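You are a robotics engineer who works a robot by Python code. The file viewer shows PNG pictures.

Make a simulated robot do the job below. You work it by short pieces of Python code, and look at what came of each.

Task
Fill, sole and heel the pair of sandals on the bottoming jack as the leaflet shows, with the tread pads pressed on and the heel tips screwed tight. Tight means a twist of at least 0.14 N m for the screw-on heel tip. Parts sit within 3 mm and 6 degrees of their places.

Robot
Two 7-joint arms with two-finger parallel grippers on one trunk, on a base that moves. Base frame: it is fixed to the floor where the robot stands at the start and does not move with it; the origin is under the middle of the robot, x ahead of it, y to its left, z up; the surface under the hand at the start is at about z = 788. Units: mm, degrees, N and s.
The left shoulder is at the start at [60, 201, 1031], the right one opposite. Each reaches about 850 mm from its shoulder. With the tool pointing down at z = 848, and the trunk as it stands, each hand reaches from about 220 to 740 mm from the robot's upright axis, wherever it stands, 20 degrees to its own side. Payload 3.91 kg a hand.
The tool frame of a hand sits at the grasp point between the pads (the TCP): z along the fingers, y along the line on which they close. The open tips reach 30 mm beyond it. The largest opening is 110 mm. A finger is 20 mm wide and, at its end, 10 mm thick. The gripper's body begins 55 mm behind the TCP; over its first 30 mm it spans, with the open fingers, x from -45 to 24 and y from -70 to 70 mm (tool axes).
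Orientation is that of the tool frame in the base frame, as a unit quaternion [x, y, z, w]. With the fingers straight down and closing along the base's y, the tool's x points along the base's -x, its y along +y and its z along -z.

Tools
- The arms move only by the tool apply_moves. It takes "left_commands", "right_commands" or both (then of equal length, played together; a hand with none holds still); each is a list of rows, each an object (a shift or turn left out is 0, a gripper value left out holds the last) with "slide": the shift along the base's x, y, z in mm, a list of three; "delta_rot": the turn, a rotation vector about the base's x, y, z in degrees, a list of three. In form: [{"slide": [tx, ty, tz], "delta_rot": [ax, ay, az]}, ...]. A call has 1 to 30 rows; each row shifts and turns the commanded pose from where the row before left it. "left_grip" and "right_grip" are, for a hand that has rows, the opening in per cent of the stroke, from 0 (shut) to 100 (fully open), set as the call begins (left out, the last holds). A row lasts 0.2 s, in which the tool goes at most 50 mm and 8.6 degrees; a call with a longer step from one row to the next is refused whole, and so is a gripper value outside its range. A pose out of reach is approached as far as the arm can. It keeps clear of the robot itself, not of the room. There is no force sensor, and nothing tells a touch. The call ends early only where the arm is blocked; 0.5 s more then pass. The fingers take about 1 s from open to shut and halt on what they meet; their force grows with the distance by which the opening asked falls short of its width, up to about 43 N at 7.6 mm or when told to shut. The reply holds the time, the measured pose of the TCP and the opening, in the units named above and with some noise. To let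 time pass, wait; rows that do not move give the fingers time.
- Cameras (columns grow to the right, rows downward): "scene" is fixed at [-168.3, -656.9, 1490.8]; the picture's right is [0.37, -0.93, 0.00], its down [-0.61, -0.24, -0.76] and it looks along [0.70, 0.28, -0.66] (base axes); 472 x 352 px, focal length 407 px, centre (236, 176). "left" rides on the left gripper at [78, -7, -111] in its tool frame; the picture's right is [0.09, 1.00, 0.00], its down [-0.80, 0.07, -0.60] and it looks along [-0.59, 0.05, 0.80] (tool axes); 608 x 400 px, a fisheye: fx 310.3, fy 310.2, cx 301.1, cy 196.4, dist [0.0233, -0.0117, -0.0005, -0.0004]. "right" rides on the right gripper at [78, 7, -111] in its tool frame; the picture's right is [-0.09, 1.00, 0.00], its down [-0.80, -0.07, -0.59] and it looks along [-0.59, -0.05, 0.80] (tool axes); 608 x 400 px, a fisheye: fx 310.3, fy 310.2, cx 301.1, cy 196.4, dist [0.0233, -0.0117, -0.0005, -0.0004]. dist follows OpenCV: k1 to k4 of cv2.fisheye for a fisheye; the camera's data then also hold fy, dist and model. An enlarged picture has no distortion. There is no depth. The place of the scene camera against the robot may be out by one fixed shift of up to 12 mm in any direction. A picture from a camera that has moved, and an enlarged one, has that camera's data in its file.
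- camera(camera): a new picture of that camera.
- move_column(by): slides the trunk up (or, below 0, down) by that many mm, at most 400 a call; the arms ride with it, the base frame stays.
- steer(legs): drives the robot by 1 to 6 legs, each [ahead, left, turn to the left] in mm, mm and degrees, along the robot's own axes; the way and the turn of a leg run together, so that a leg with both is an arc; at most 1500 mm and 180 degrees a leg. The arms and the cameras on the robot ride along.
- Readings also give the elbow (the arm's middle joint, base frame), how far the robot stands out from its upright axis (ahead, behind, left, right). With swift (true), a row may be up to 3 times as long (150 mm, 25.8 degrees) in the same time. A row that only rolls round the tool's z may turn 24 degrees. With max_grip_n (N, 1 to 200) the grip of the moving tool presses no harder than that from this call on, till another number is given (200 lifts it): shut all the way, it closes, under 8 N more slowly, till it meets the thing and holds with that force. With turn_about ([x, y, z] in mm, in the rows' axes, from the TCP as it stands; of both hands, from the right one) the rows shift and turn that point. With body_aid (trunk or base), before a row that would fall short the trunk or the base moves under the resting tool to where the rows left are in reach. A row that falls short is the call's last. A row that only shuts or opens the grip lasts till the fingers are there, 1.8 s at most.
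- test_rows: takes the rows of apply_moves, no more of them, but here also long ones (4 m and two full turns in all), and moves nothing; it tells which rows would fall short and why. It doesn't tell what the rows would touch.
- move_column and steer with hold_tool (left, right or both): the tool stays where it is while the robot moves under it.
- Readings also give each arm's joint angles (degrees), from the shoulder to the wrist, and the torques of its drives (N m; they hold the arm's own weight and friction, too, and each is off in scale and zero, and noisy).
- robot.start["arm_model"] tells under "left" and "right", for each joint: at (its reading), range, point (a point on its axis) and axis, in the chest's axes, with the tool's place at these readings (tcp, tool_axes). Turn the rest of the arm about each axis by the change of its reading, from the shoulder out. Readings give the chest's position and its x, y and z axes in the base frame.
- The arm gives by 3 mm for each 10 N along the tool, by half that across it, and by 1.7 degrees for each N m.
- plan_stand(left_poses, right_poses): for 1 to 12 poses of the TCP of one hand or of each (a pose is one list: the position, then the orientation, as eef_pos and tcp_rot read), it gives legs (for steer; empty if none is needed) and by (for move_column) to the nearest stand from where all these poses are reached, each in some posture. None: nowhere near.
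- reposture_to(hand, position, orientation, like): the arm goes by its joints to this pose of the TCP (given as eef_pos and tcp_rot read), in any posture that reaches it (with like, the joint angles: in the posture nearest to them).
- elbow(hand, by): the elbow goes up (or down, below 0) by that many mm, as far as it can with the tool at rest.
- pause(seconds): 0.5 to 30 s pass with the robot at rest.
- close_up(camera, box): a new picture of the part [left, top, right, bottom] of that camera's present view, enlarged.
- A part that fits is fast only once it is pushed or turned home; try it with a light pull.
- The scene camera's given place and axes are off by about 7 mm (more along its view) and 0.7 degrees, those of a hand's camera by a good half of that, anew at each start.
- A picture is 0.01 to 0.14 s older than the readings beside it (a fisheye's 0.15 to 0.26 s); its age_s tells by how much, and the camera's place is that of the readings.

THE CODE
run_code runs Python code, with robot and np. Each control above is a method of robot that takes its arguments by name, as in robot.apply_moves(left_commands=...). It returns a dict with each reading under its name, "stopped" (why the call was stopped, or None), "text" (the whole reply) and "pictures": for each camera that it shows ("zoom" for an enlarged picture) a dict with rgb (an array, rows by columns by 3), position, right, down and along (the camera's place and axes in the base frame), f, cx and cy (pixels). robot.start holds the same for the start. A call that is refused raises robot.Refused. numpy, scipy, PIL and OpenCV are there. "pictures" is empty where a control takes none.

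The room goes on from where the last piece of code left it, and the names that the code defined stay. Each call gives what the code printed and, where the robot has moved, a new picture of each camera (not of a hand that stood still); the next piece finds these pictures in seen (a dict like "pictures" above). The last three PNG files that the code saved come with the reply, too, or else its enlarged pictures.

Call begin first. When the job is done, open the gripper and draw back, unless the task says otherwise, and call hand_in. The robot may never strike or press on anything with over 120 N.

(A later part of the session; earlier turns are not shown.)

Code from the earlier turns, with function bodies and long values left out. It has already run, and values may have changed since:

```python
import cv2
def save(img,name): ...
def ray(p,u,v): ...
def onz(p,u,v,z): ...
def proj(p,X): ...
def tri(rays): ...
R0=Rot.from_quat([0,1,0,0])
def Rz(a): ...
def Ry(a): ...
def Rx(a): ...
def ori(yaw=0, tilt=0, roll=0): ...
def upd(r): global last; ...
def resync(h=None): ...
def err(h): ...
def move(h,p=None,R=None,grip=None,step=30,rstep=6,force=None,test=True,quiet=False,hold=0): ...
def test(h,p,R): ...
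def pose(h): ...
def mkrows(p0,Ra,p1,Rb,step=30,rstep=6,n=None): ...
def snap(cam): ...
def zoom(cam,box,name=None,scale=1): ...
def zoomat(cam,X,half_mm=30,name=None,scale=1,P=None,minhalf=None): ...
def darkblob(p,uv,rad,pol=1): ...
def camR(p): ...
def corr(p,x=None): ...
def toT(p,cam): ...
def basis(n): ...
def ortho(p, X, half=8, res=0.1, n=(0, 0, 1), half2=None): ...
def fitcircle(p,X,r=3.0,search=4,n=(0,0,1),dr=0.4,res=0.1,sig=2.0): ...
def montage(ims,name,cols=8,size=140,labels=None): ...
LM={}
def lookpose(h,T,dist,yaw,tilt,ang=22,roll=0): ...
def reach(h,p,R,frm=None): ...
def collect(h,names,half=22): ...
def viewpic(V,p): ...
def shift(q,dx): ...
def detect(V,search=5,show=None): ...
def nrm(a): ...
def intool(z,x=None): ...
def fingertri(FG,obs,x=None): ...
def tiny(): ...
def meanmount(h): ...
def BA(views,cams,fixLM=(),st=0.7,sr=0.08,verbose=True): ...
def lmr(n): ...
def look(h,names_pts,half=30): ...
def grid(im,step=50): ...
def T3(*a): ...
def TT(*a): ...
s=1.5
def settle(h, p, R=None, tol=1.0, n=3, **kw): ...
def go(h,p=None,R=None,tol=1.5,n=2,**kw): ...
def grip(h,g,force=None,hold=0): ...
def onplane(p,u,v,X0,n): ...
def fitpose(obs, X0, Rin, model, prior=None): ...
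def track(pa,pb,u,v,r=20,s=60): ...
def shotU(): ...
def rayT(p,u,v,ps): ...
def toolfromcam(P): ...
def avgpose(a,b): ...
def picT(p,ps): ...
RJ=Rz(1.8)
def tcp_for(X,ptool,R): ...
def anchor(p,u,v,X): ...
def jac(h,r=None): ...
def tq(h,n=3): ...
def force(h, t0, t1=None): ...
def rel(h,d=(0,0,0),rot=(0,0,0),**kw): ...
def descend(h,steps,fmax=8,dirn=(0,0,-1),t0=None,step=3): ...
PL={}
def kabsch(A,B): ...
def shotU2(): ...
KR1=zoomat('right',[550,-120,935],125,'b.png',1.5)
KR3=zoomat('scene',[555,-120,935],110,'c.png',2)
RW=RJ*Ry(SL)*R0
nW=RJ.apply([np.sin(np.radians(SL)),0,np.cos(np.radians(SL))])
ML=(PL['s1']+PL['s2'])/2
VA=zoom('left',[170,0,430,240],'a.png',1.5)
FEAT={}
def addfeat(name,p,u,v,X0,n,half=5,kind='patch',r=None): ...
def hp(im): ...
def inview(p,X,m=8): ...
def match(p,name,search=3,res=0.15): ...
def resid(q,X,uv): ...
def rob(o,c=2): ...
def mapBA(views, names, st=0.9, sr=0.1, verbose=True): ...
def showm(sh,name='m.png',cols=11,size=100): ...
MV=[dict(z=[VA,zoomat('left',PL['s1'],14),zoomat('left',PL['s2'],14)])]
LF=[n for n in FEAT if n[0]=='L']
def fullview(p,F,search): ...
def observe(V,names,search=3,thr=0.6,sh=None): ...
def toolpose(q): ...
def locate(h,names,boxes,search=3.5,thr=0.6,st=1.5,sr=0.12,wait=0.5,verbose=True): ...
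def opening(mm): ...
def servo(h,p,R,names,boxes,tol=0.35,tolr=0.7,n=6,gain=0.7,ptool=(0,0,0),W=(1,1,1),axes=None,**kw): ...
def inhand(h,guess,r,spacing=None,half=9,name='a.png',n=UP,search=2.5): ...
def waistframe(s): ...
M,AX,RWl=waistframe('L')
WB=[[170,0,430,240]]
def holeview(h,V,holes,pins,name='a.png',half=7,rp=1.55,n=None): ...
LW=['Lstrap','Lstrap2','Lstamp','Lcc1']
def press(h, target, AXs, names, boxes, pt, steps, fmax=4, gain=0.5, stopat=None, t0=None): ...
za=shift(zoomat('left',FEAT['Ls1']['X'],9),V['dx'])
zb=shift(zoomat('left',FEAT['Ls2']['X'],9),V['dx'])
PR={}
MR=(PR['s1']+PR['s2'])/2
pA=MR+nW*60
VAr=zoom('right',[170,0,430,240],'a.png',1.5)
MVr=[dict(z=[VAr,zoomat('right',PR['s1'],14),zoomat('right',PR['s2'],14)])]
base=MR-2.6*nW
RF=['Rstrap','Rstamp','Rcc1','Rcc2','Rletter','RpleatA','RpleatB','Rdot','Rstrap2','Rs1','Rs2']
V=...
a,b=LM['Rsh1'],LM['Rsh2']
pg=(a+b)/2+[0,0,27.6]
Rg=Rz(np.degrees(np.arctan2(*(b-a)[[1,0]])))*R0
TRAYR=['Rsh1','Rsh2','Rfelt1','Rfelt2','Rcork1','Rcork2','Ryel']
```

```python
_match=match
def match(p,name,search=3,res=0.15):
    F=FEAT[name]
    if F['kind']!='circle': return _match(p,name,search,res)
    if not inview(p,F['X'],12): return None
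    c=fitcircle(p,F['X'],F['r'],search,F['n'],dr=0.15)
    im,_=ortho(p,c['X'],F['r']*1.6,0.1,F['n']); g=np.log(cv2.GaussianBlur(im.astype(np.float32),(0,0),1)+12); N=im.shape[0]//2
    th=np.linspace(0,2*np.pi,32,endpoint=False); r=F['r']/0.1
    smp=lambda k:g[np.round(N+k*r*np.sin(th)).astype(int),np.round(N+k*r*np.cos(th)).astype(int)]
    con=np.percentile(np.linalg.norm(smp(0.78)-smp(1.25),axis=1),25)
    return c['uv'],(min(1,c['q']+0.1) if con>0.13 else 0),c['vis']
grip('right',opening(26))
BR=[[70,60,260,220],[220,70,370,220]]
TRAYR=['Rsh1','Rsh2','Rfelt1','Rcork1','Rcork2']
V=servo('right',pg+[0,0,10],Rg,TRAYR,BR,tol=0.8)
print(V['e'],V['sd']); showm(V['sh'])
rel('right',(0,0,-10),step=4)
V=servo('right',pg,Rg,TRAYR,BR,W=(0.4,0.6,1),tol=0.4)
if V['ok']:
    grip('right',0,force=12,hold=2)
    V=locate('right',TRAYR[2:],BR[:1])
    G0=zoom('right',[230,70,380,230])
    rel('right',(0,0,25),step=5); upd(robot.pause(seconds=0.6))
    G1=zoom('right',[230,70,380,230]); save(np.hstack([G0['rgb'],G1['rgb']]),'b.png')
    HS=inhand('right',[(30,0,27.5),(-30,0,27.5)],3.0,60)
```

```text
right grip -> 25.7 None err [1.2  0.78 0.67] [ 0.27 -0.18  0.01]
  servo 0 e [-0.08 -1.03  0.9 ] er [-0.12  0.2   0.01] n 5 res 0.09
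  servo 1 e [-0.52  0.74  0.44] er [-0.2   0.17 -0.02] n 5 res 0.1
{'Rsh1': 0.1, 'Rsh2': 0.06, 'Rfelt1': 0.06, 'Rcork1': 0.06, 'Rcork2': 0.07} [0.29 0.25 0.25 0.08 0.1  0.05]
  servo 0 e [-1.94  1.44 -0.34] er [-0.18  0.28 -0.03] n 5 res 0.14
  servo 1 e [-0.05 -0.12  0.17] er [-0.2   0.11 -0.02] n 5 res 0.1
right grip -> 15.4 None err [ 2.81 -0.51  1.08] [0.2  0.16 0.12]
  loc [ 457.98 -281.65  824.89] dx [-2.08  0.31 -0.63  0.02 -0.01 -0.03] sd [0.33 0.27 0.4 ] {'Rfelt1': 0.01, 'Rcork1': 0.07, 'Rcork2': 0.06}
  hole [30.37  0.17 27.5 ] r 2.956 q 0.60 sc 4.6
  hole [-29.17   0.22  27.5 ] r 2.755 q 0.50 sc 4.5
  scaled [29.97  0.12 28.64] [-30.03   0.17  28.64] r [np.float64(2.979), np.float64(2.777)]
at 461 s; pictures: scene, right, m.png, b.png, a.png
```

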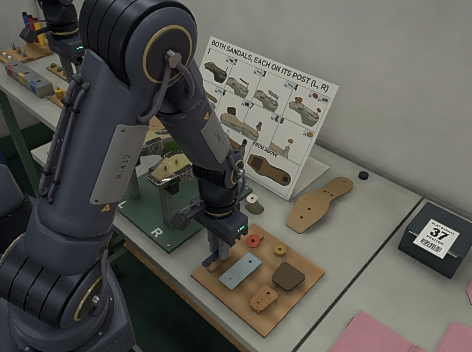

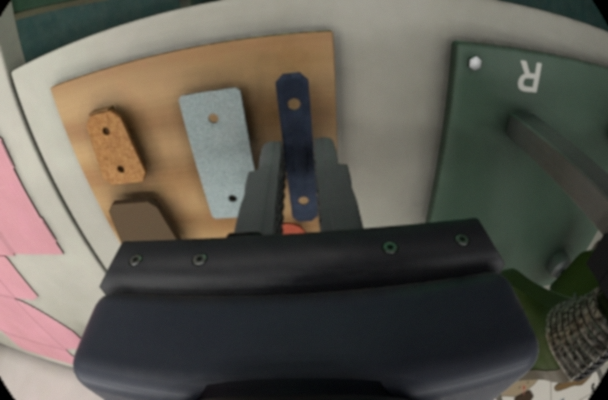

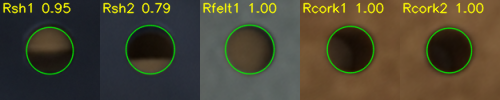

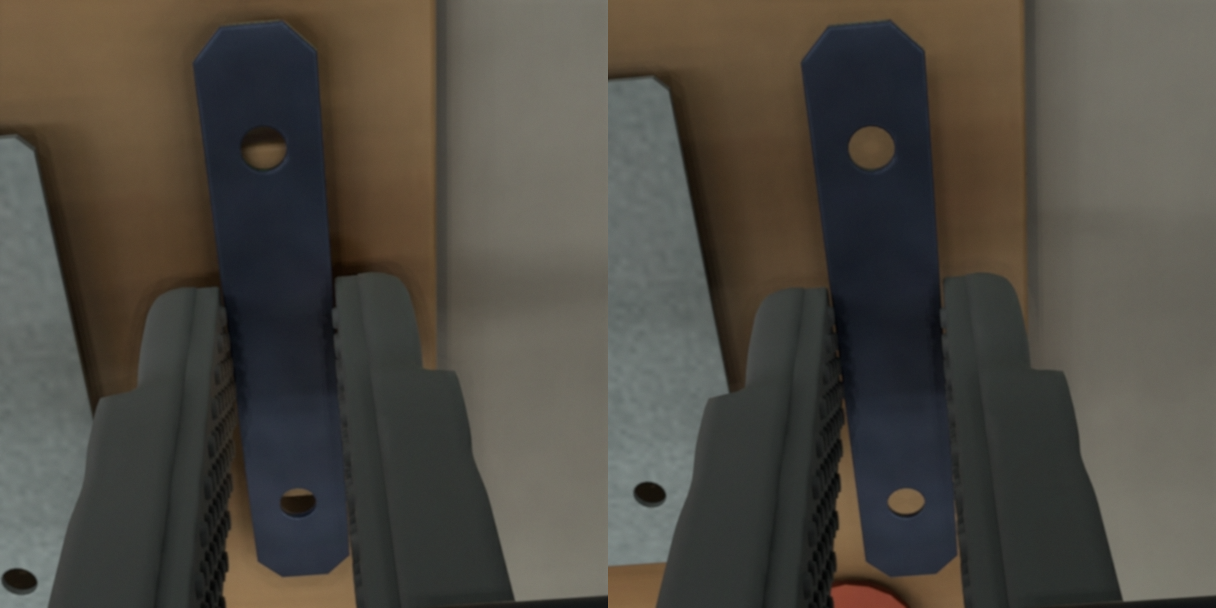

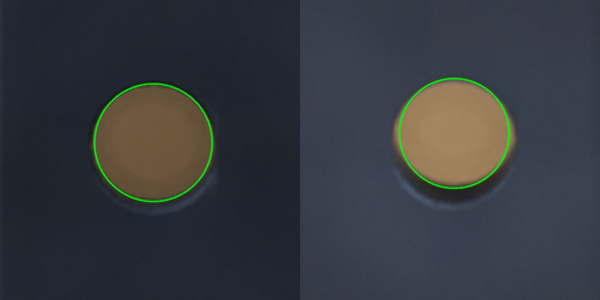

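```python
HS=[np.array([30.1,0.14,27.9]),np.array([-29.9,0.19,27.9])]
M,AX,RWr=waistframe('R'); pt=np.array([0.1,0.17,29.4])
rel('right',(0,0,190),step=25)
go('right',tcp_for(M+AX[2]*70,pt,RWr),RWr,step=25,rstep=4)
go('right',tcp_for(M+AX[2]*12,pt,RWr),RWr,step=12)
RWn=['Rstrap','Rstrap2','Rstamp','Rdot','Rcc1','Rcc2']; WBr=[[200,0,400,200]]
V=servo('right',M+AX[2]*10,RWr,RWn,WBr,ptool=pt,axes=AX,W=(1,1,0.3),tol=1.0); showm(V['sh'])
rel('right',-AX[2]*7,step=4)
V=servo('right',M+AX[2]*2.2,RWr,RWn,WBr,ptool=pt,axes=AX,W=(1,1,0.5),tol=0.55)
holeview('right',V,HS,[FEAT['Rs1']['X'],FEAT['Rs2']['X']],n=AX[2])
```

```text
right settled [ 619.03 -117.36 1015.3 ] err [ 1.47 -0.05 -0.92] [0.33 0.13 0.1 ]
right settled [ 595.08 -117.5   962.5 ] err [-0.04  0.56 -0.25] [ 0.01 -0.17 -0.06]
  servo 0 e [ 0.32  0.3  -2.22] er [0.12 0.13 0.01] n 5 res 0.11
  servo 0 e [ 1.44  0.72 -1.42] er [ 0.05  0.19 -0.01] n 4 res 0.08
  servo 1 e [-0.16  0.2  -0.06] er [ 0.06  0.19 -0.03] n 5 res 0.22
at 472 s; pictures: scene, right, m.png, a.png
```

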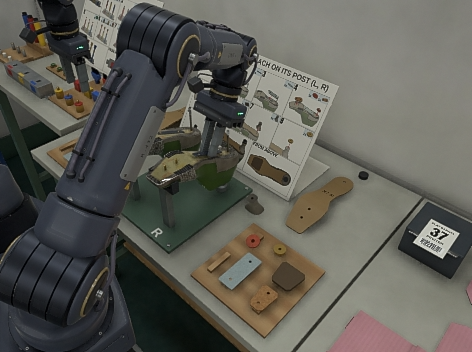

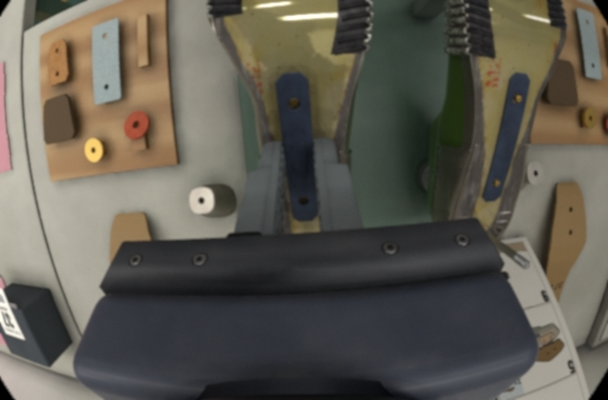

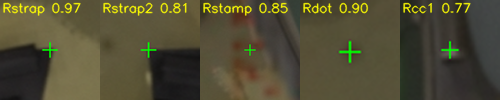

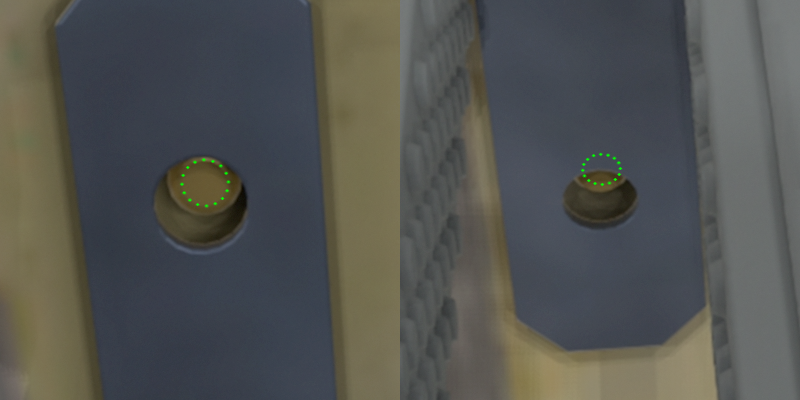

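```python
V=press('right',M,AX,RWn,WBr,pt,[1.3,1,1,1,1,1],fmax=3,stopat=-2.0)
holeview('right',V,HS,[FEAT['Rs1']['X'],FEAT['Rs2']['X']],n=AX[2])
```

```text
step 1.3 at [0.45 0.33 0.56] F [-0.03  0.01  0.24] n 5 res 0.21
  step 1 at [0.32 0.99 0.2 ] F [ 0.14 -0.32  0.53] n 4 res 0.18
  step 1 at [ 0.2   0.01 -0.99] F [-0.01  0.01  0.39] n 5 res 0.23
  step 1 at [-0.53 -0.68 -1.57] F [0.37 1.21 0.68] n 4 res 0.1
  step 1 at [-0.56 -0.68 -1.6 ] F [ 0.18 -0.15  2.14] n 4 res 0.07
  step 1 at [-0.56 -0.65 -1.62] F [-0.63 -1.    4.09] n 4 res 0.06
at 478 s; pictures: scene, right, a.png
```

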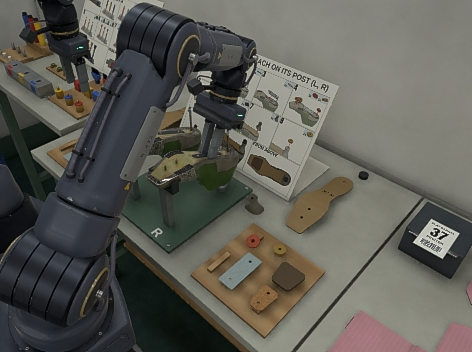

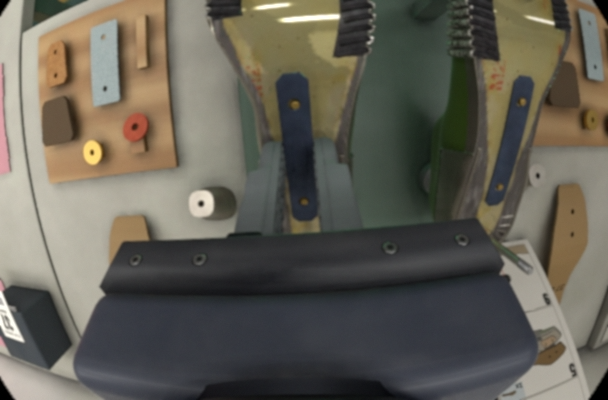

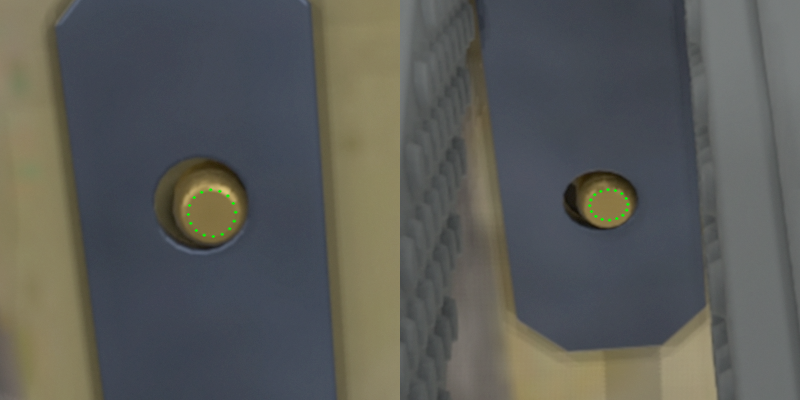

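```python
rel('right',AX[2]*1.2+AX[1]*0.3+AX[0]*0.3)
grip('right',opening(24),hold=3)
rel('right',AX[2]*25,step=6); upd(robot.pause(seconds=0.5))
za=zoomat('right',FEAT['Rs1']['X'],9); zb=zoomat('right',FEAT['Rs2']['X'],9)
save(np.hstack([za['rgb'],zb['rgb']])[100:500],'a.png')
rel('right',AX[2]*70,step=20)
go('right',[500,-340,1030],RJ*R0,grip=opening(54))
a,b=LM['Lfelt1'],LM['Lfelt2']; pg=(a+b)/2+[0,0,27.5]; Rg=Rz(np.degrees(np.arctan2(*(b-a)[[1,0]])))*R0
go('left',pg+[0,0,70],Rg,grip=opening(54)); go('left',pg+[0,0,10],Rg,step=12)
TRAY=['Lfelt1','Lfelt2','Lcork1','Lcork2']
V=servo('left',pg+[0,0,10],Rg,TRAY,[[140,50,380,230]],tol=0.8)
im,f=ortho(V['q'][0],(a+b)/2,60,0.2,half2=90); save(im,'b.png')
```

```text
right grip -> 24.5 None err [0.62 0.05 0.93] [0.07 0.19 0.04]
right settled [ 499.01 -339.99 1030.5 ] err [-0.99  0.01  0.5 ] [0.   0.   0.09]
left settled [445.61 260.35 895.8 ] err [-0.4   0.16 -0.51] [-0.11 -0.02  0.02]
left settled [447.01 259.85 836.8 ] err [ 1.   -0.34  0.49] [0.11 0.02 0.14]
  servo 0 e [-1.17 -0.11 -0.34] er [-0.13 -0.12 -0.16] n 4 res 0.03
  servo 1 e [-0.98 -0.73 -0.93] er [-0.14 -0.29 -0.17] n 4 res 0.02
  servo 2 e [-0.36 -0.42 -0.76] er [-0.16 -0.35 -0.17] n 4 res 0.03
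at 497 s; pictures: scene, right, left, a.png, b.png
```

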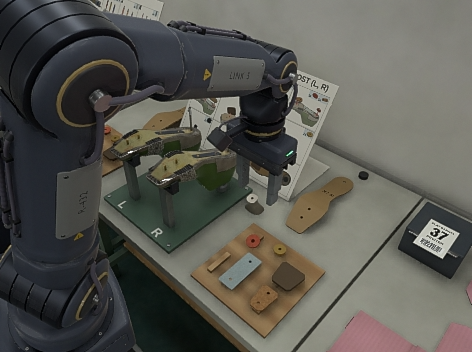

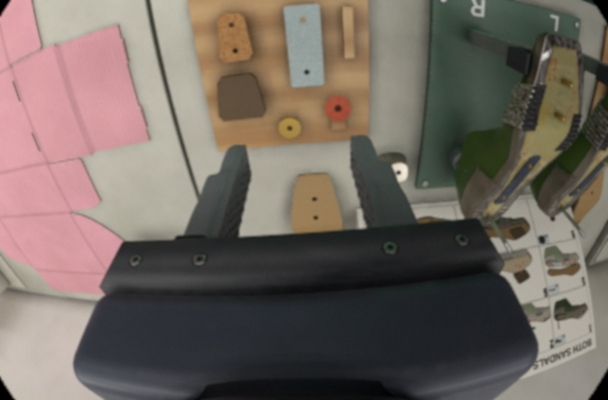

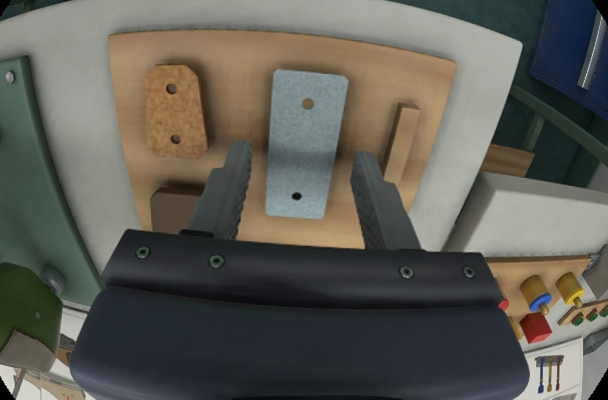

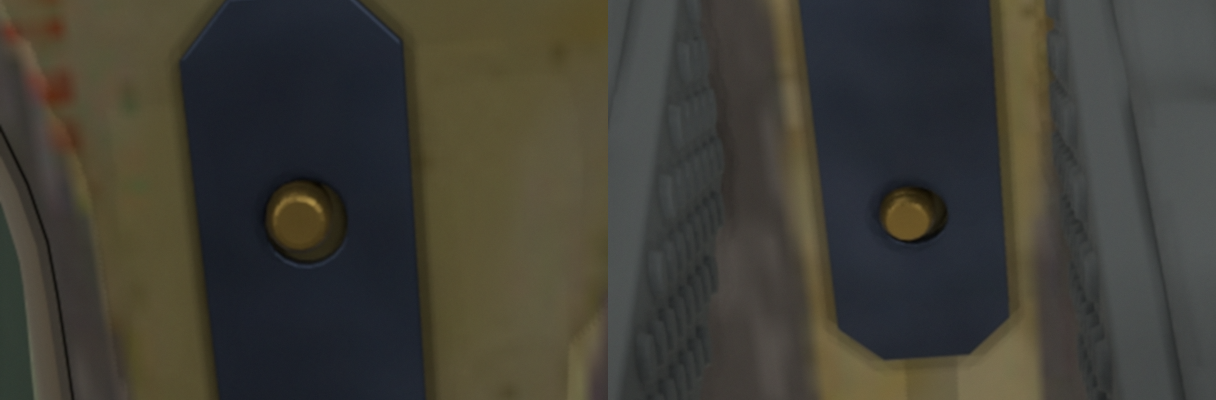

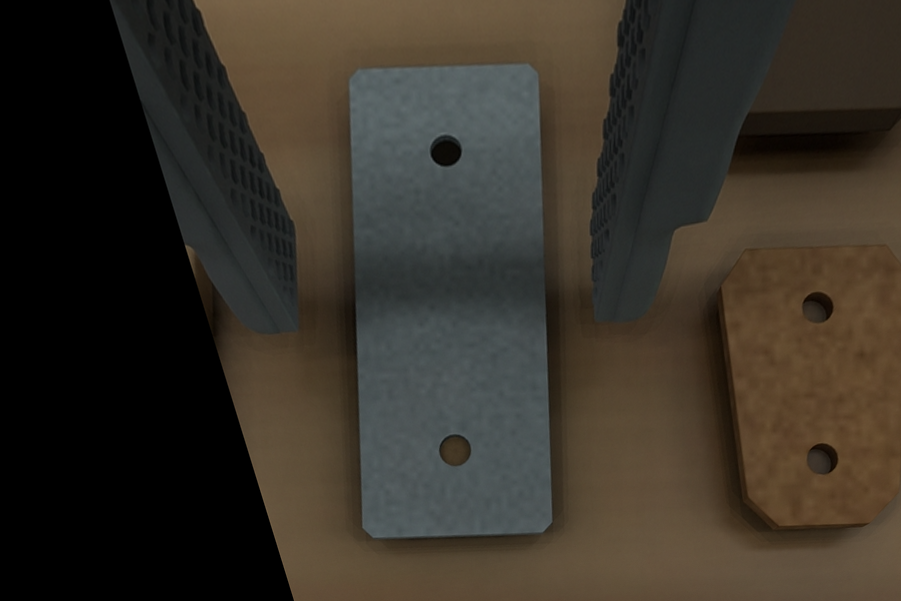

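```python
VAq=VA
base=ML-2.6*nW
addfeat('Ldot1',VA,412/1.5,129/1.5,[0,0,949.5],[0,0,1],2.5); addfeat('Ldot2',VA,517/1.5,229/1.5,base,nW,2.5)
addfeat('Lrib1',VA,358/1.5,92/1.5,[0,0,950.5],[0,0,1],5); addfeat('Lrib2',VA,648/1.5,45/1.5,[0,0,950.5],[0,0,1],5); addfeat('Lred2',VA,640/1.5,232/1.5,base,nW,4)
LF2=LF+['Ldot1','Ldot2','Lrib1','Lrib2','Lred2']
for it,sr_ in enumerate((3,1.5)):
    for V in MV: observe(V,LF2,sr_,0.6)
    mapBA(MV,LF2,verbose=it==1)
base=MR-2.6*nW
addfeat('Rdot1',VAr,328/1.5,140/1.5,[0,0,949],[0,0,1],2.5); addfeat('Rrib1',VAr,572/1.5,80/1.5,[0,0,950],[0,0,1],5); addfeat('Rrib2',VAr,292/1.5,85/1.5,[0,0,950],[0,0,1],5); addfeat('Rrib3',VAr,562/1.5,160/1.5,[0,0,950],[0,0,1],4)
RF2=RF+['Rdot1','Rrib1','Rrib2','Rrib3']
for it,sr_ in enumerate((3,1.5)):
    for V in MVr: observe(V,RF2,sr_,0.6)
    mapBA(MVr,RF2,verbose=it==1)
rel('left',(0,0,-10),step=4)
V=servo('left',pg,Rg,TRAY,[[140,50,380,230]],W=(0.4,0.6,1),tol=0.4)
if V['ok']:
    grip('left',0,force=10,hold=2)
    V=locate('left',TRAY,[[140,50,380,230]])
    rel('left',(0,0,25),step=5); upd(robot.pause(seconds=0.6))
    HS=inhand('left',[(30,0,27.5),(-30,0,27.5)],3.05,60)
```

```text
Lstrap [526.56  -9.48 943.5 ] 5 med 0.02 max 0.10
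Lstamp [538.03  -9.33 938.58] 5 med 0.01 max 0.03
Lcc1 [576.3  -11.03 921.58] 4 med 0.04 max 0.14
Lcc2 [575.12  29.44 922.28] 5 med 0.05 max 0.08
Lletter [573.12  12.31 923.8 ] 5 med 0.02 max 0.05
LpleatA [639.12  -3.32 897.2 ] 4 med 0.06 max 0.53
LpleatB [638.1   31.63 897.14] 4 med 0.06 max 0.28
Ls1 [547.45  10.64 936.96] 5 med 0.05 max 0.14
Ls2 [602.5   12.31 913.81] 5 med 0.05 max 0.07
Lstrap2 [502.61  29.78 950.77] 3 med 0.03 max 0.36
Ldot1 [503.88  -6.71 949.85] 2 med 0.02 max 0.02
Ldot2 [515.88  13.62 946.45] 5 med 0.03 max 0.04
Lrib1 [499.84 -16.37 950.36] 5 med 0.04 max 0.07
Lrib2 [486.24  31.54 950.53] 5 med 0.04 max 0.04
Lred2 [513.48  35.78 947.11] 5 med 0.03 max 0.29
view shifts [0.68 0.29 0.51 0.04 0.04 0.04]
Rstrap [ 529.06 -100.28  943.1 ] 5 med 0.05 max 0.06
Rstamp [ 537.21 -137.9   939.81] 5 med 0.07 max 0.13
Rcc1 [579.2  -95.55 921.04] 3 med 0.02 max 0.04
Rcc2 [ 580.41 -136.31  921.96] 5 med 0.06 max 0.08
Rletter [ 577.92 -118.43  922.98] 5 med 0.01 max 0.03
RpleatA [642.89 -99.46 896.3 ] 4 med 0.35 max 0.71
RpleatB [ 642.84 -134.32  896.64] 4 med 0.08 max 0.18
Rdot [ 534.44 -125.82  940.96] 5 med 0.04 max 0.05
Rstrap2 [ 507.37 -141.34  949.79] 4 med 0.07 max 0.10
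Rs1 [ 551.37 -119.35  936.45] 5 med 0.08 max 0.08
Rs2 [ 606.51 -117.51  913.16] 5 med 0.04 max 0.06
Rdot1 [ 507.97 -136.96  949.35] 3 med 0.05 max 1.03
Rrib1 [501.55 -94.96 949.89] 5 med 0.03 max 0.07
Rrib2 [ 499.66 -142.16  949.92] 5 med 0.02 max 0.07
Rrib3 [513.04 -96.81 949.13] 2 med 0.32 max 0.61
view shifts [0.71 0.68 0.71 0.04 0.04 0.02]
  servo 0 e [ 1.39 -0.69 -0.54] er [-0.13 -0.31 -0.15] n 4 res 0.03
  servo 1 e [-0.27 -0.64 -0.47] er [-0.2  -0.33 -0.17] n 4 res 0.04
  servo 2 e [-0.3   0.08  0.11] er [-0.18 -0.35 -0.2 ] n 4 res 0.05
left grip -> 37.2 None err [0.46 1.09 0.98] [0.09 0.14 0.25]
  loc [446.19 260.28 826.33] dx [-0.67  0.23  0.9  -0.12  0.1   0.07] sd [0.26 0.32 0.23] {'Lfelt1': 0.11, 'Lfelt2': 0.11, 'Lcork1': 0.06, 'Lcork2': 0.05}
  hole [30.31 -0.16 27.5 ] r 2.888 q 0.56 sc 4.6
  hole [-30.08  -0.11  27.5 ] r 3.157 q 0.96 sc 3.8
  scaled [30.66 -0.22 26.56] [-29.34  -0.18  26.56] r [np.float64(2.869), np.float64(3.137)]
at 505 s; pictures: scene, left, a.png
```

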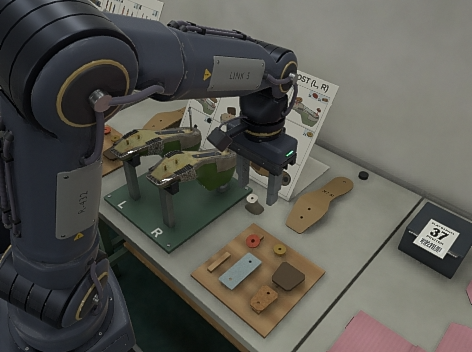

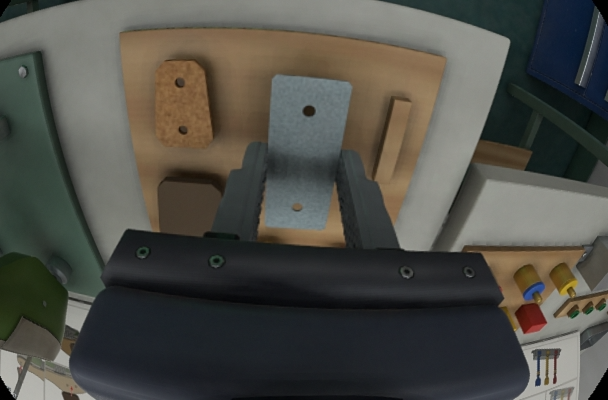

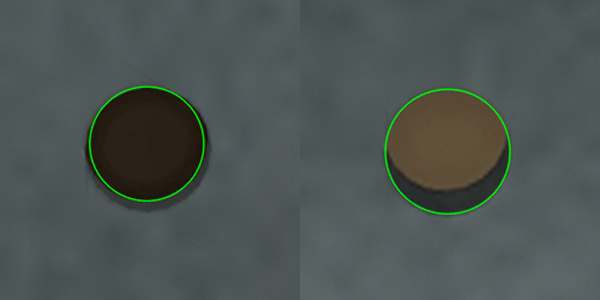

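```python
HS=[np.array([30.05,-0.16,27.5]),np.array([-30.0,-0.11,27.5])]
M,AX,RWl=waistframe('L'); pt=np.array([0.03,-0.14,29.0])
LW=['Lstrap','Lstrap2','Ldot2','Lrib1','Lrib2','Lred2']; WBl=[[200,0,400,200]]
rel('left',(0,0,190),step=25)
go('left',tcp_for(M+AX[2]*70,pt,RWl),RWl,step=25,rstep=4)
go('left',tcp_for(M+AX[2]*11,pt,RWl),RWl,step=12)
V=servo('left',M+AX[2]*10,RWl,LW,WBl,ptool=pt,axes=AX,W=(1,1,0.3),tol=1.0); showm(V['sh'])
rel('left',-AX[2]*7,step=4)
V=servo('left',M+AX[2]*2.2,RWl,LW,WBl,ptool=pt,axes=AX,W=(1,1,0.5),tol=0.55)
holeview('left',V,HS,[FEAT['Ls1']['X'],FEAT['Ls2']['X']],n=AX[2])
```

```text
left settled [ 614.13   13.66 1016.1 ] err [ 0.78  0.88 -0.54] [ 0.09 -0.28 -0.14]
left settled [590.34  12.61 961.2 ] err [-0.16  0.53 -1.05] [ 0.2  -0.14 -0.05]
  servo 0 e [-0.19 -0.26 -1.08] er [-0.18  0.16  0.09] n 4 res 0.14
  servo 0 e [ 0.34  0.2  -2.44] er [-0.21  0.2   0.11] n 4 res 0.24
  servo 1 e [ 0.04 -0.5  -0.75] er [-0.2   0.12  0.17] n 4 res 0.22
at 515 s; pictures: scene, left, m.png, a.png
```

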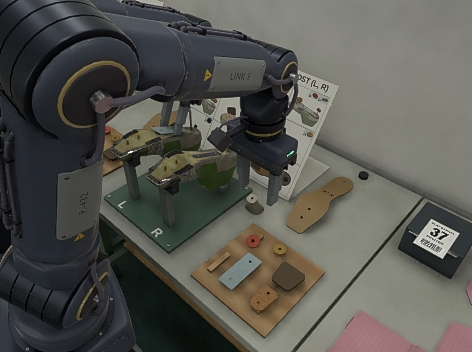

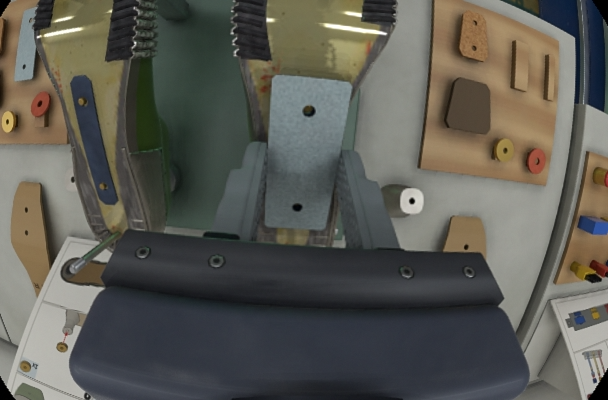

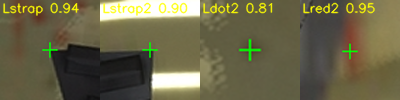

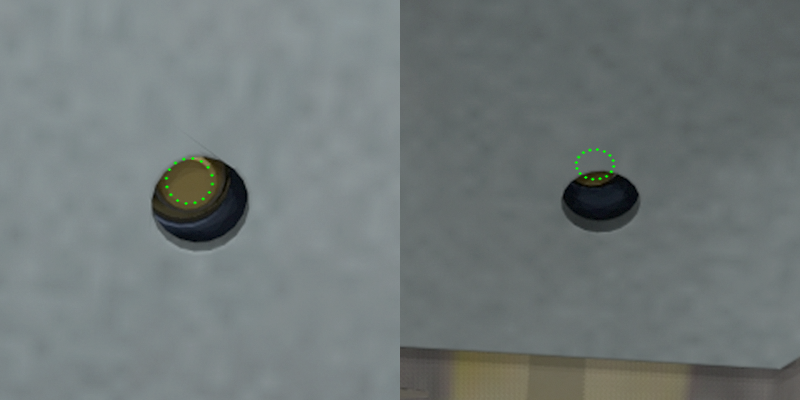

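```python
WBl=[[170,0,430,240]]
V=locate('left',LW,WBl)
V=press('left',M,AX,LW,WBl,pt,[1.3,1,1,1,1,1,0.7],fmax=2,stopat=-1.5)
holeview('left',V,HS,[FEAT['Ls1']['X'],FEAT['Ls2']['X']],n=AX[2])
```

```text
loc [587.32  12.43 955.12] dx [ 0.56  0.24  0.03 -0.01  0.02  0.01] sd [0.3  0.32 0.23] {'Lstrap': 0.05, 'Lstrap2': 0.07, 'Ldot2': 0.12, 'Lrib1': 0.04, 'Lrib2': 0.1, 'Lred2': 0.3}
  step 1.3 at [-0.26 -0.1   2.52] F [ 0.08  0.02 -0.33] n 6 res 0.31
  step 1 at [ 0.82 -0.1   1.44] F [ 0.13  0.03 -0.25] n 5 res 0.18
  step 1 at [0.68 0.69 0.88] F [ 0.1   0.08 -0.23] n 5 res 0.2
  step 1 at [-0.13  0.79 -0.12] F [ 0.08  0.04 -0.22] n 6 res 0.39
  step 1 at [-0.33 -0.14 -1.27] F [ 0.18 -0.03 -0.11] n 5 res 0.35
  step 1 at [ 0.08 -0.01 -1.77] F [ 0.53 -1.49  2.53] n 6 res 0.34
at 521 s; pictures: scene, left, a.png
```

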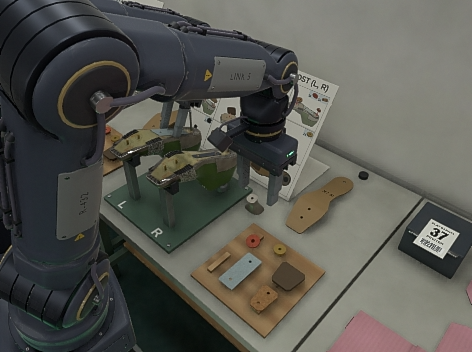

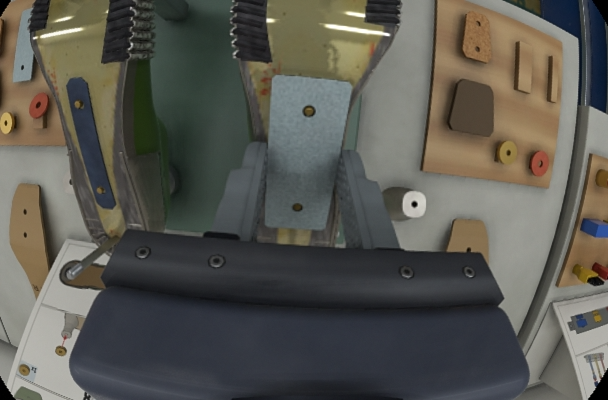

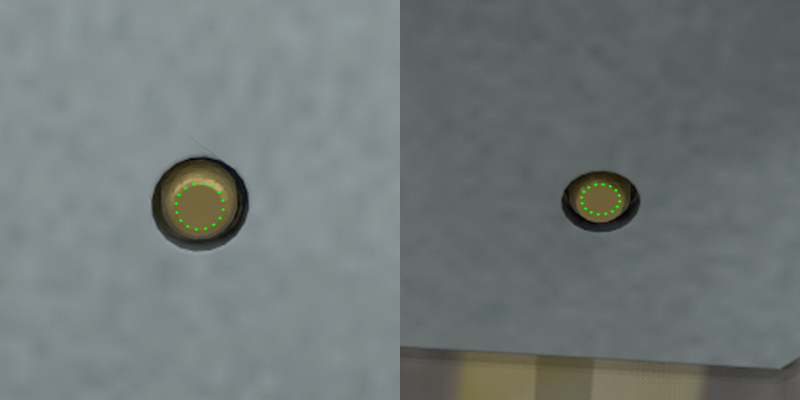

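```python
grip('left',opening(48),hold=3)
rel('left',AX[2]*25,step=6); upd(robot.pause(seconds=0.5))
za=zoomat('left',FEAT['Ls1']['X'],9); zb=zoomat('left',FEAT['Ls2']['X'],9)
save(np.hstack([za['rgb'],zb['rgb']])[150:450],'b.png')
rel('left',AX[2]*70,step=20)
go('left',[480,200,1030],RJ*R0,grip=opening(56))
a,b=LM['Rfelt1'],LM['Rfelt2']; pg=(a+b)/2+[0,0,27.6]; Rg=Rz(np.degrees(np.arctan2(*(b-a)[[1,0]])))*R0
go('right',pg+[0,0,70],Rg,grip=opening(52)); go('right',pg+[0,0,10],Rg,step=12)
TRAYR=['Rfelt1','Rfelt2','Rcork1','Rcork2']; BR=[[130,60,350,230]]
V=servo('right',pg+[0,0,10],Rg,TRAYR,BR,tol=1.0)
rel('right',(0,0,-10),step=4)
V=servo('right',pg,Rg,TRAYR,BR,W=(0.4,0.6,1),tol=0.4)
if V['ok']:
    grip('right',0,force=10,hold=2)
    V=locate('right',TRAYR,BR)
    rel('right',(0,0,25),step=5); upd(robot.pause(seconds=0.6))
    HS=inhand('right',[(30,0,27.5),(-30,0,27.5)],3.15,60)
```

```text
left grip -> 48.2 None err [0.49 0.76 2.15] [ 0.09 -0.05  0.09]
left settled [ 480.09  200.58 1031.8 ] err [0.09 0.58 1.8 ] [ 0.14 -0.09  0.21]
right settled [ 471.48 -330.14  895.5 ] err [-0.79  0.67  0.87] [ 0.02 -0.11 -0.07]
right settled [ 473.57 -331.01  834.3 ] err [ 1.3  -0.2  -0.33] [-0.34 -0.07  0.05]
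  servo 0 e [-0.59  0.15  1.22] er [ 0.3   0.08 -0.03] n 4 res 0.03
  servo 1 e [0.51 0.39 0.4 ] er [ 0.26 -0.09 -0.04] n 4 res 0.02
  servo 0 e [ 0.07 -0.68 -0.27] er [-0.11  0.2  -0.08] n 4 res 0.03
  servo 1 e [0.05 0.19 0.16] er [-0.17  0.04 -0.09] n 4 res 0.06
right grip -> 37.2 None err [1.22 0.2  1.  ] [-0.2  -0.16  0.05]
  loc [ 472.27 -330.78  825.02] dx [-0.86  0.5  -1.38 -0.15  0.03  0.11] sd [0.3  0.32 0.25] {'Rfelt1': 0.23, 'Rfelt2': 0.11, 'Rcork1': 0.07, 'Rcork2': 0.13}
  hole [30.29  0.28 27.5 ] r 2.898 q 0.54 sc 4.2
  hole [-29.7    0.14  27.5 ] r 3.118 q 1.00 sc 3.9
  scaled [30.28  0.28 27.53] [-29.72   0.14  27.53] r [np.float64(2.898), np.float64(3.119)]
at 546 s; pictures: scene, right, left, b.png, a.png
```

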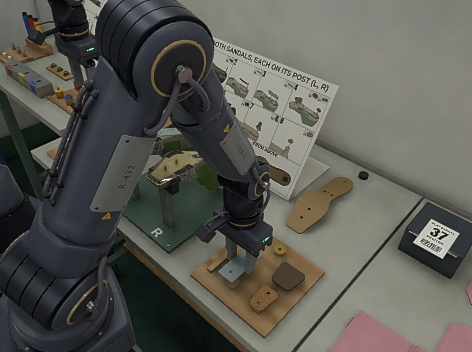

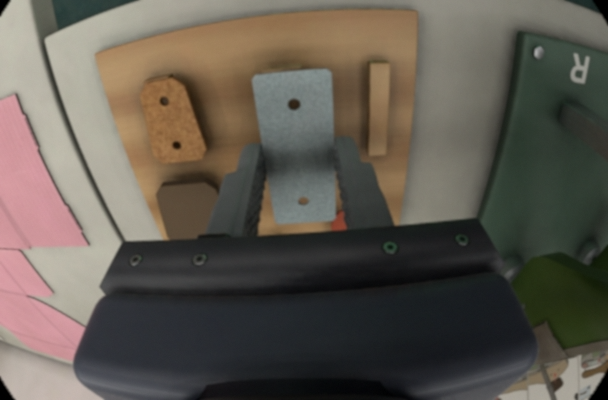

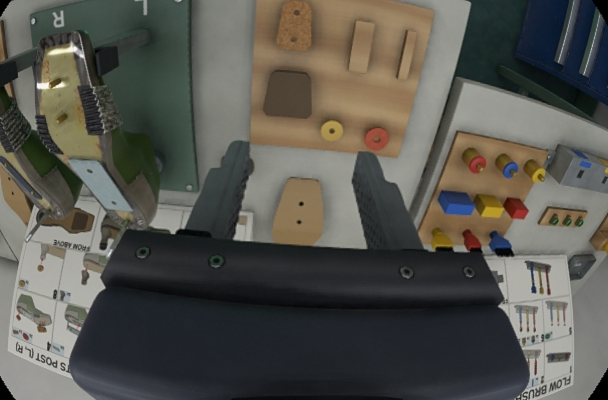

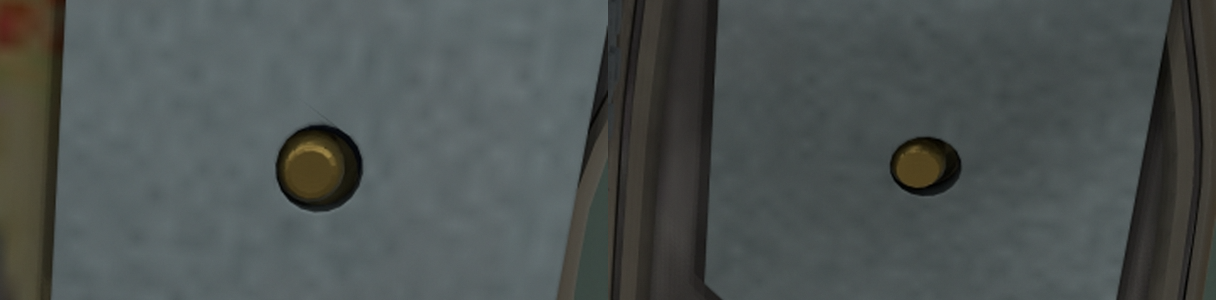

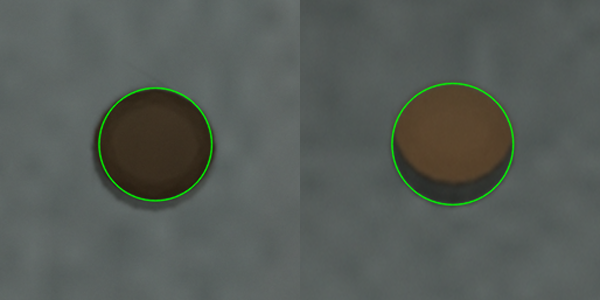

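```python
HS=[np.array([29.9,0.27,27.95]),np.array([-30.1,0.13,27.95])]
M,AX,RWr=waistframe('R'); pt=np.array([-0.1,0.2,29.4])
RWn=['Rstrap','Rstrap2','Rdot1','Rrib1','Rrib2','Rrib3','Rdot']; WBr=[[185,0,415,200]]
rel('right',(0,0,190),step=25)
go('right',tcp_for(M+AX[2]*70,pt,RWr),RWr,step=25,rstep=4)
go('right',tcp_for(M+AX[2]*11,pt,RWr),RWr,step=12)
V=servo('right',M+AX[2]*10,RWr,RWn,WBr,ptool=pt,axes=AX,W=(1,1,0.3),tol=1.0); showm(V['sh'])
rel('right',-AX[2]*7,step=4)
V=servo('right',M+AX[2]*2.2,RWr,RWn,WBr,ptool=pt,axes=AX,W=(1,1,0.5),tol=0.55)
if V['ok']: V=press('right',M,AX,RWn,WBr,pt,[1.3,1,1,1,1,1,0.7],fmax=2,stopat=-1.5)
holeview('right',V,HS,[FEAT['Rs1']['X'],FEAT['Rs2']['X']],n=AX[2])
```

```text
right settled [ 618.65 -117.74 1015.4 ] err [ 1.16 -0.39 -1.02] [-0.09  0.2  -0.07]
right settled [ 593.73 -118.16  962.3 ] err [-0.83 -0.05  0.24] [-0.07  0.09 -0.07]
  servo 0 e [ 0.19  0.13 -2.11] er [ 0.13 -0.06  0.09] n 5 res 0.05
  servo 0 e [ 0.14 -0.7  -2.9 ] er [0.03 0.03 0.14] n 6 res 0.05
  servo 1 e [-0.78 -0.39 -1.5 ] er [ 0.09 -0.    0.11] n 6 res 0.06
  servo 2 e [ 0.4  -0.02  0.06] er [0.07 0.06 0.14] n 6 res 0.09
  step 1.3 at [-0.07  0.29  0.64] F [ 0.02  0.06 -0.18] n 6 res 0.06
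  step 1 at [ 0.46 -0.01  0.17] F [ 0.08  0.02 -0.06] n 6 res 0.06
  step 1 at [-0.25 -0.26 -0.54] F [0.7  0.22 3.32] n 6 res 0.09
at 562 s; pictures: scene, right, m.png, a.png
```

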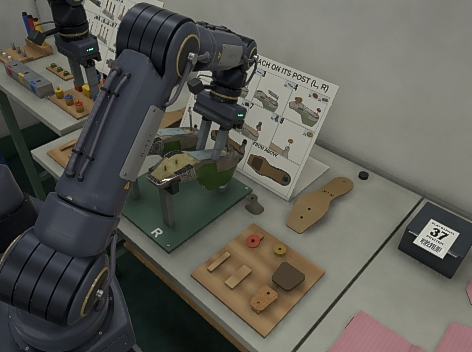

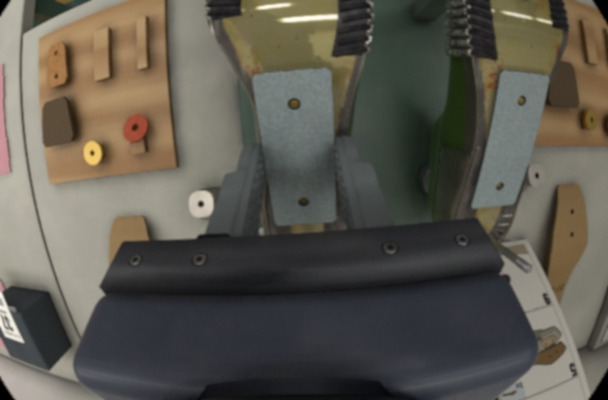

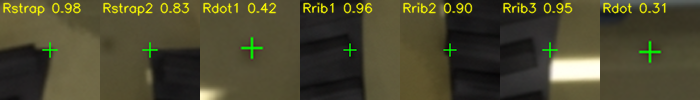

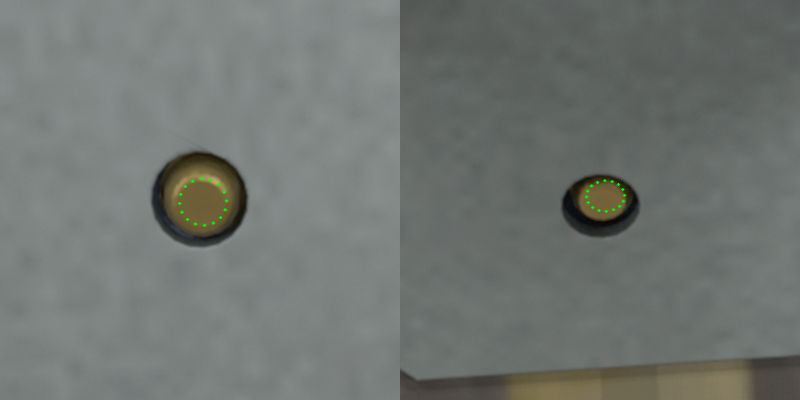

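```python
rel('right',-AX[2]*0.3)
grip('right',opening(48),hold=3)
rel('right',AX[2]*25,step=6); upd(robot.pause(seconds=0.5))
za=zoomat('right',FEAT['Rs1']['X'],9); zb=zoomat('right',FEAT['Rs2']['X'],9)
save(np.hstack([za['rgb'],zb['rgb']])[150:450],'b.png')
rel('right',AX[2]*70,step=20)
p2,R2=lookpose('right',[578,-118,925],220,85,58); print(p2,reach('right',p2,R2))
go('right',[560,-260,1060],RJ*R0,grip=100)
go('right',p2+[0,-30,60],R2); go('right',p2,R2); upd(robot.pause(seconds=0.6))
za=zoomat('right',M,48,'a.png',1.6)
im=cv2.resize(za['rgb'],None,fx=1.8,fy=1.8,interpolation=cv2.INTER_CUBIC)[::-1,::-1]; save(im[250:850],'a.png')
```

```text
right grip -> 48.3 None err [-1.23  1.13  0.96] [ 0.31 -0.06 -0.15]
[ 577.9  -199.49  970.53] (True, 'every row is in reach')
right settled [ 561.22 -259.73 1059.4 ] err [ 1.22  0.27 -0.6 ] [ 0.27 -0.18 -0.02]
right settled [ 578.89 -230.17 1031.2 ] err [ 0.99 -0.68  0.67] [0.13 0.19 0.09]
right settled [ 577.73 -199.28  970.4 ] err [-0.17  0.21 -0.13] [-0.16 -0.03  0.06]
at 576 s; pictures: scene, right, b.png, a.png
```

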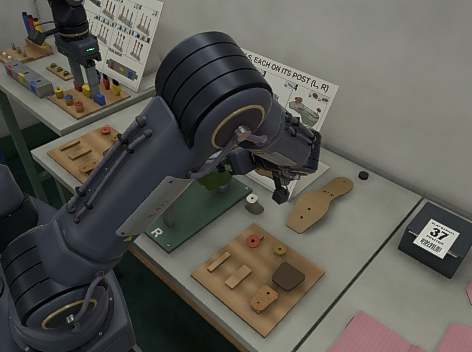

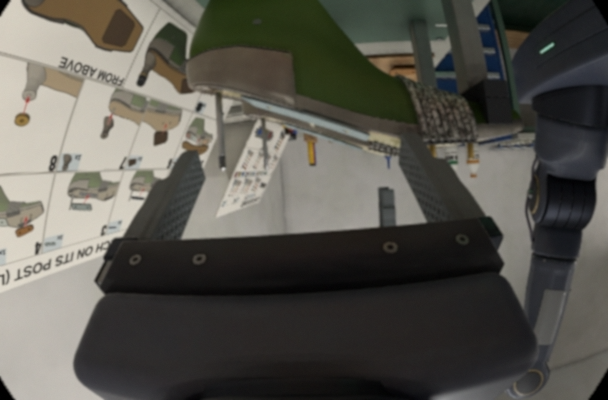

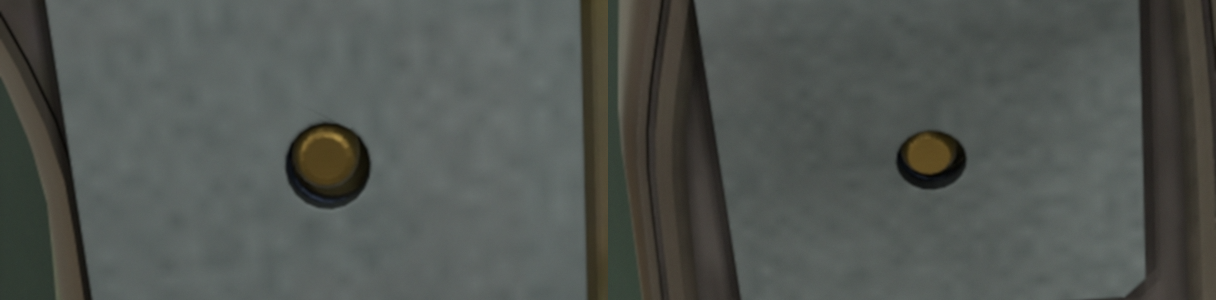

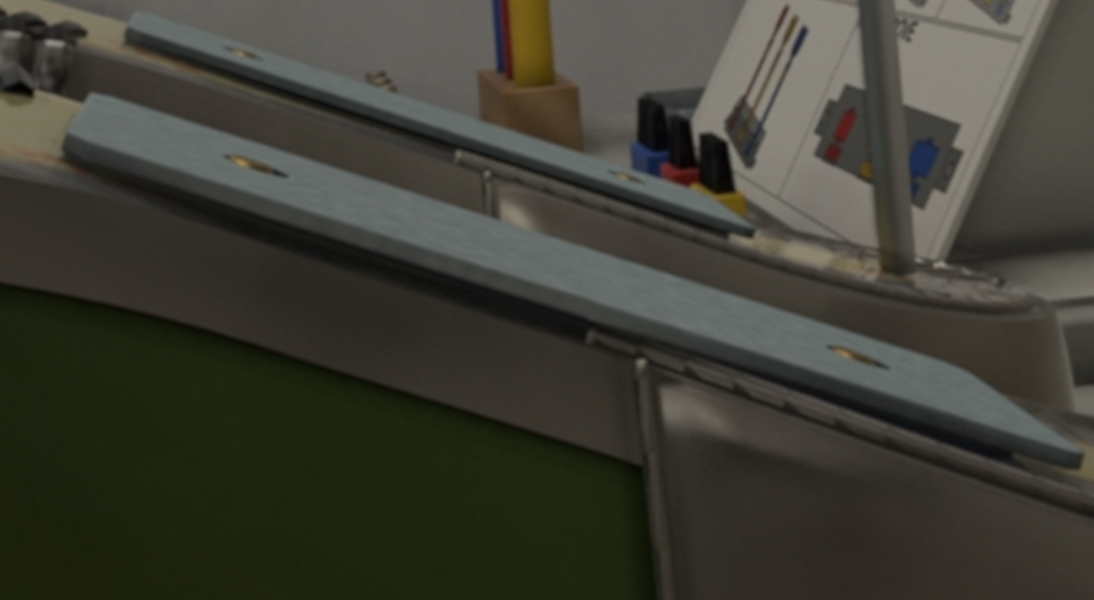

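```python
go('right',p2+[0,-40,70],R2); go('right',[480,-380,1030],RJ*R0)
RV=RJ*R0
FL=(PL['f1']+PL['f2'])/2
za=zoomat('left',[470,190,800],65); zb=zoomat('right',[490,-410,799],65)
save(np.hstack([ortho(za,[465,187,800.4],70,0.25,half2=45)[0],ortho(zb,[490,-408,798.8],70,0.25,half2=45)[0]]),'c.png')
go('left',FL+[0,0,90],RV,grip=100); go('left',FL+[0,0,50],RV,step=15); upd(robot.pause(seconds=0.6))
VB=zoom('left',[180,20,420,240],'a.png',1.5)
MB=[dict(z=[VB,zoomat('left',PL['f1'],12),zoomat('left',PL['f2'],12)])]
save(np.hstack([MB[0]['z'][1]['rgb'],MB[0]['z'][2]['rgb']])[150:450],'b.png')
for d in [(0,35,60),(0,-35,60),(55,0,70)]:
    go('left',FL+d,RV,step=20); upd(robot.pause(seconds=0.6))
    MB.append(dict(z=[zoomat('left',FL+[0,0,-10],70),zoomat('left',PL['f1'],12),zoomat('left',PL['f2'],12)]))
```

```text
right settled [ 578.09 -238.72 1041.7 ] err [0.19 0.77 1.17] [-0.12 -0.06 -0.02]
right settled [ 481.19 -379.14 1029.2 ] err [ 1.19  0.86 -0.8 ] [ 0.11  0.02 -0.02]
left settled [ 471.35    7.91 1051.4 ] err [ 0.14 -1.09  0.71] [0.22 0.05 0.21]
left settled [ 472.48    9.89 1010.5 ] err [ 1.27  0.89 -0.19] [-0.09 -0.14 -0.13]
left settled [ 469.4    45.18 1020.6 ] err [-1.81  1.18 -0.09] [ 0.02 -0.11  0.09]
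left settled [ 468.88  -25.98 1022.4 ] err [-2.33  0.01  1.71] [-0.18 -0.27 -0.38]
left settled [ 525.25    9.15 1031.6 ] err [-0.96  0.14  0.91] [-0.22 -0.05  0.09]
at 597 s; pictures: scene, right, left, c.png, a.png, b.png
```

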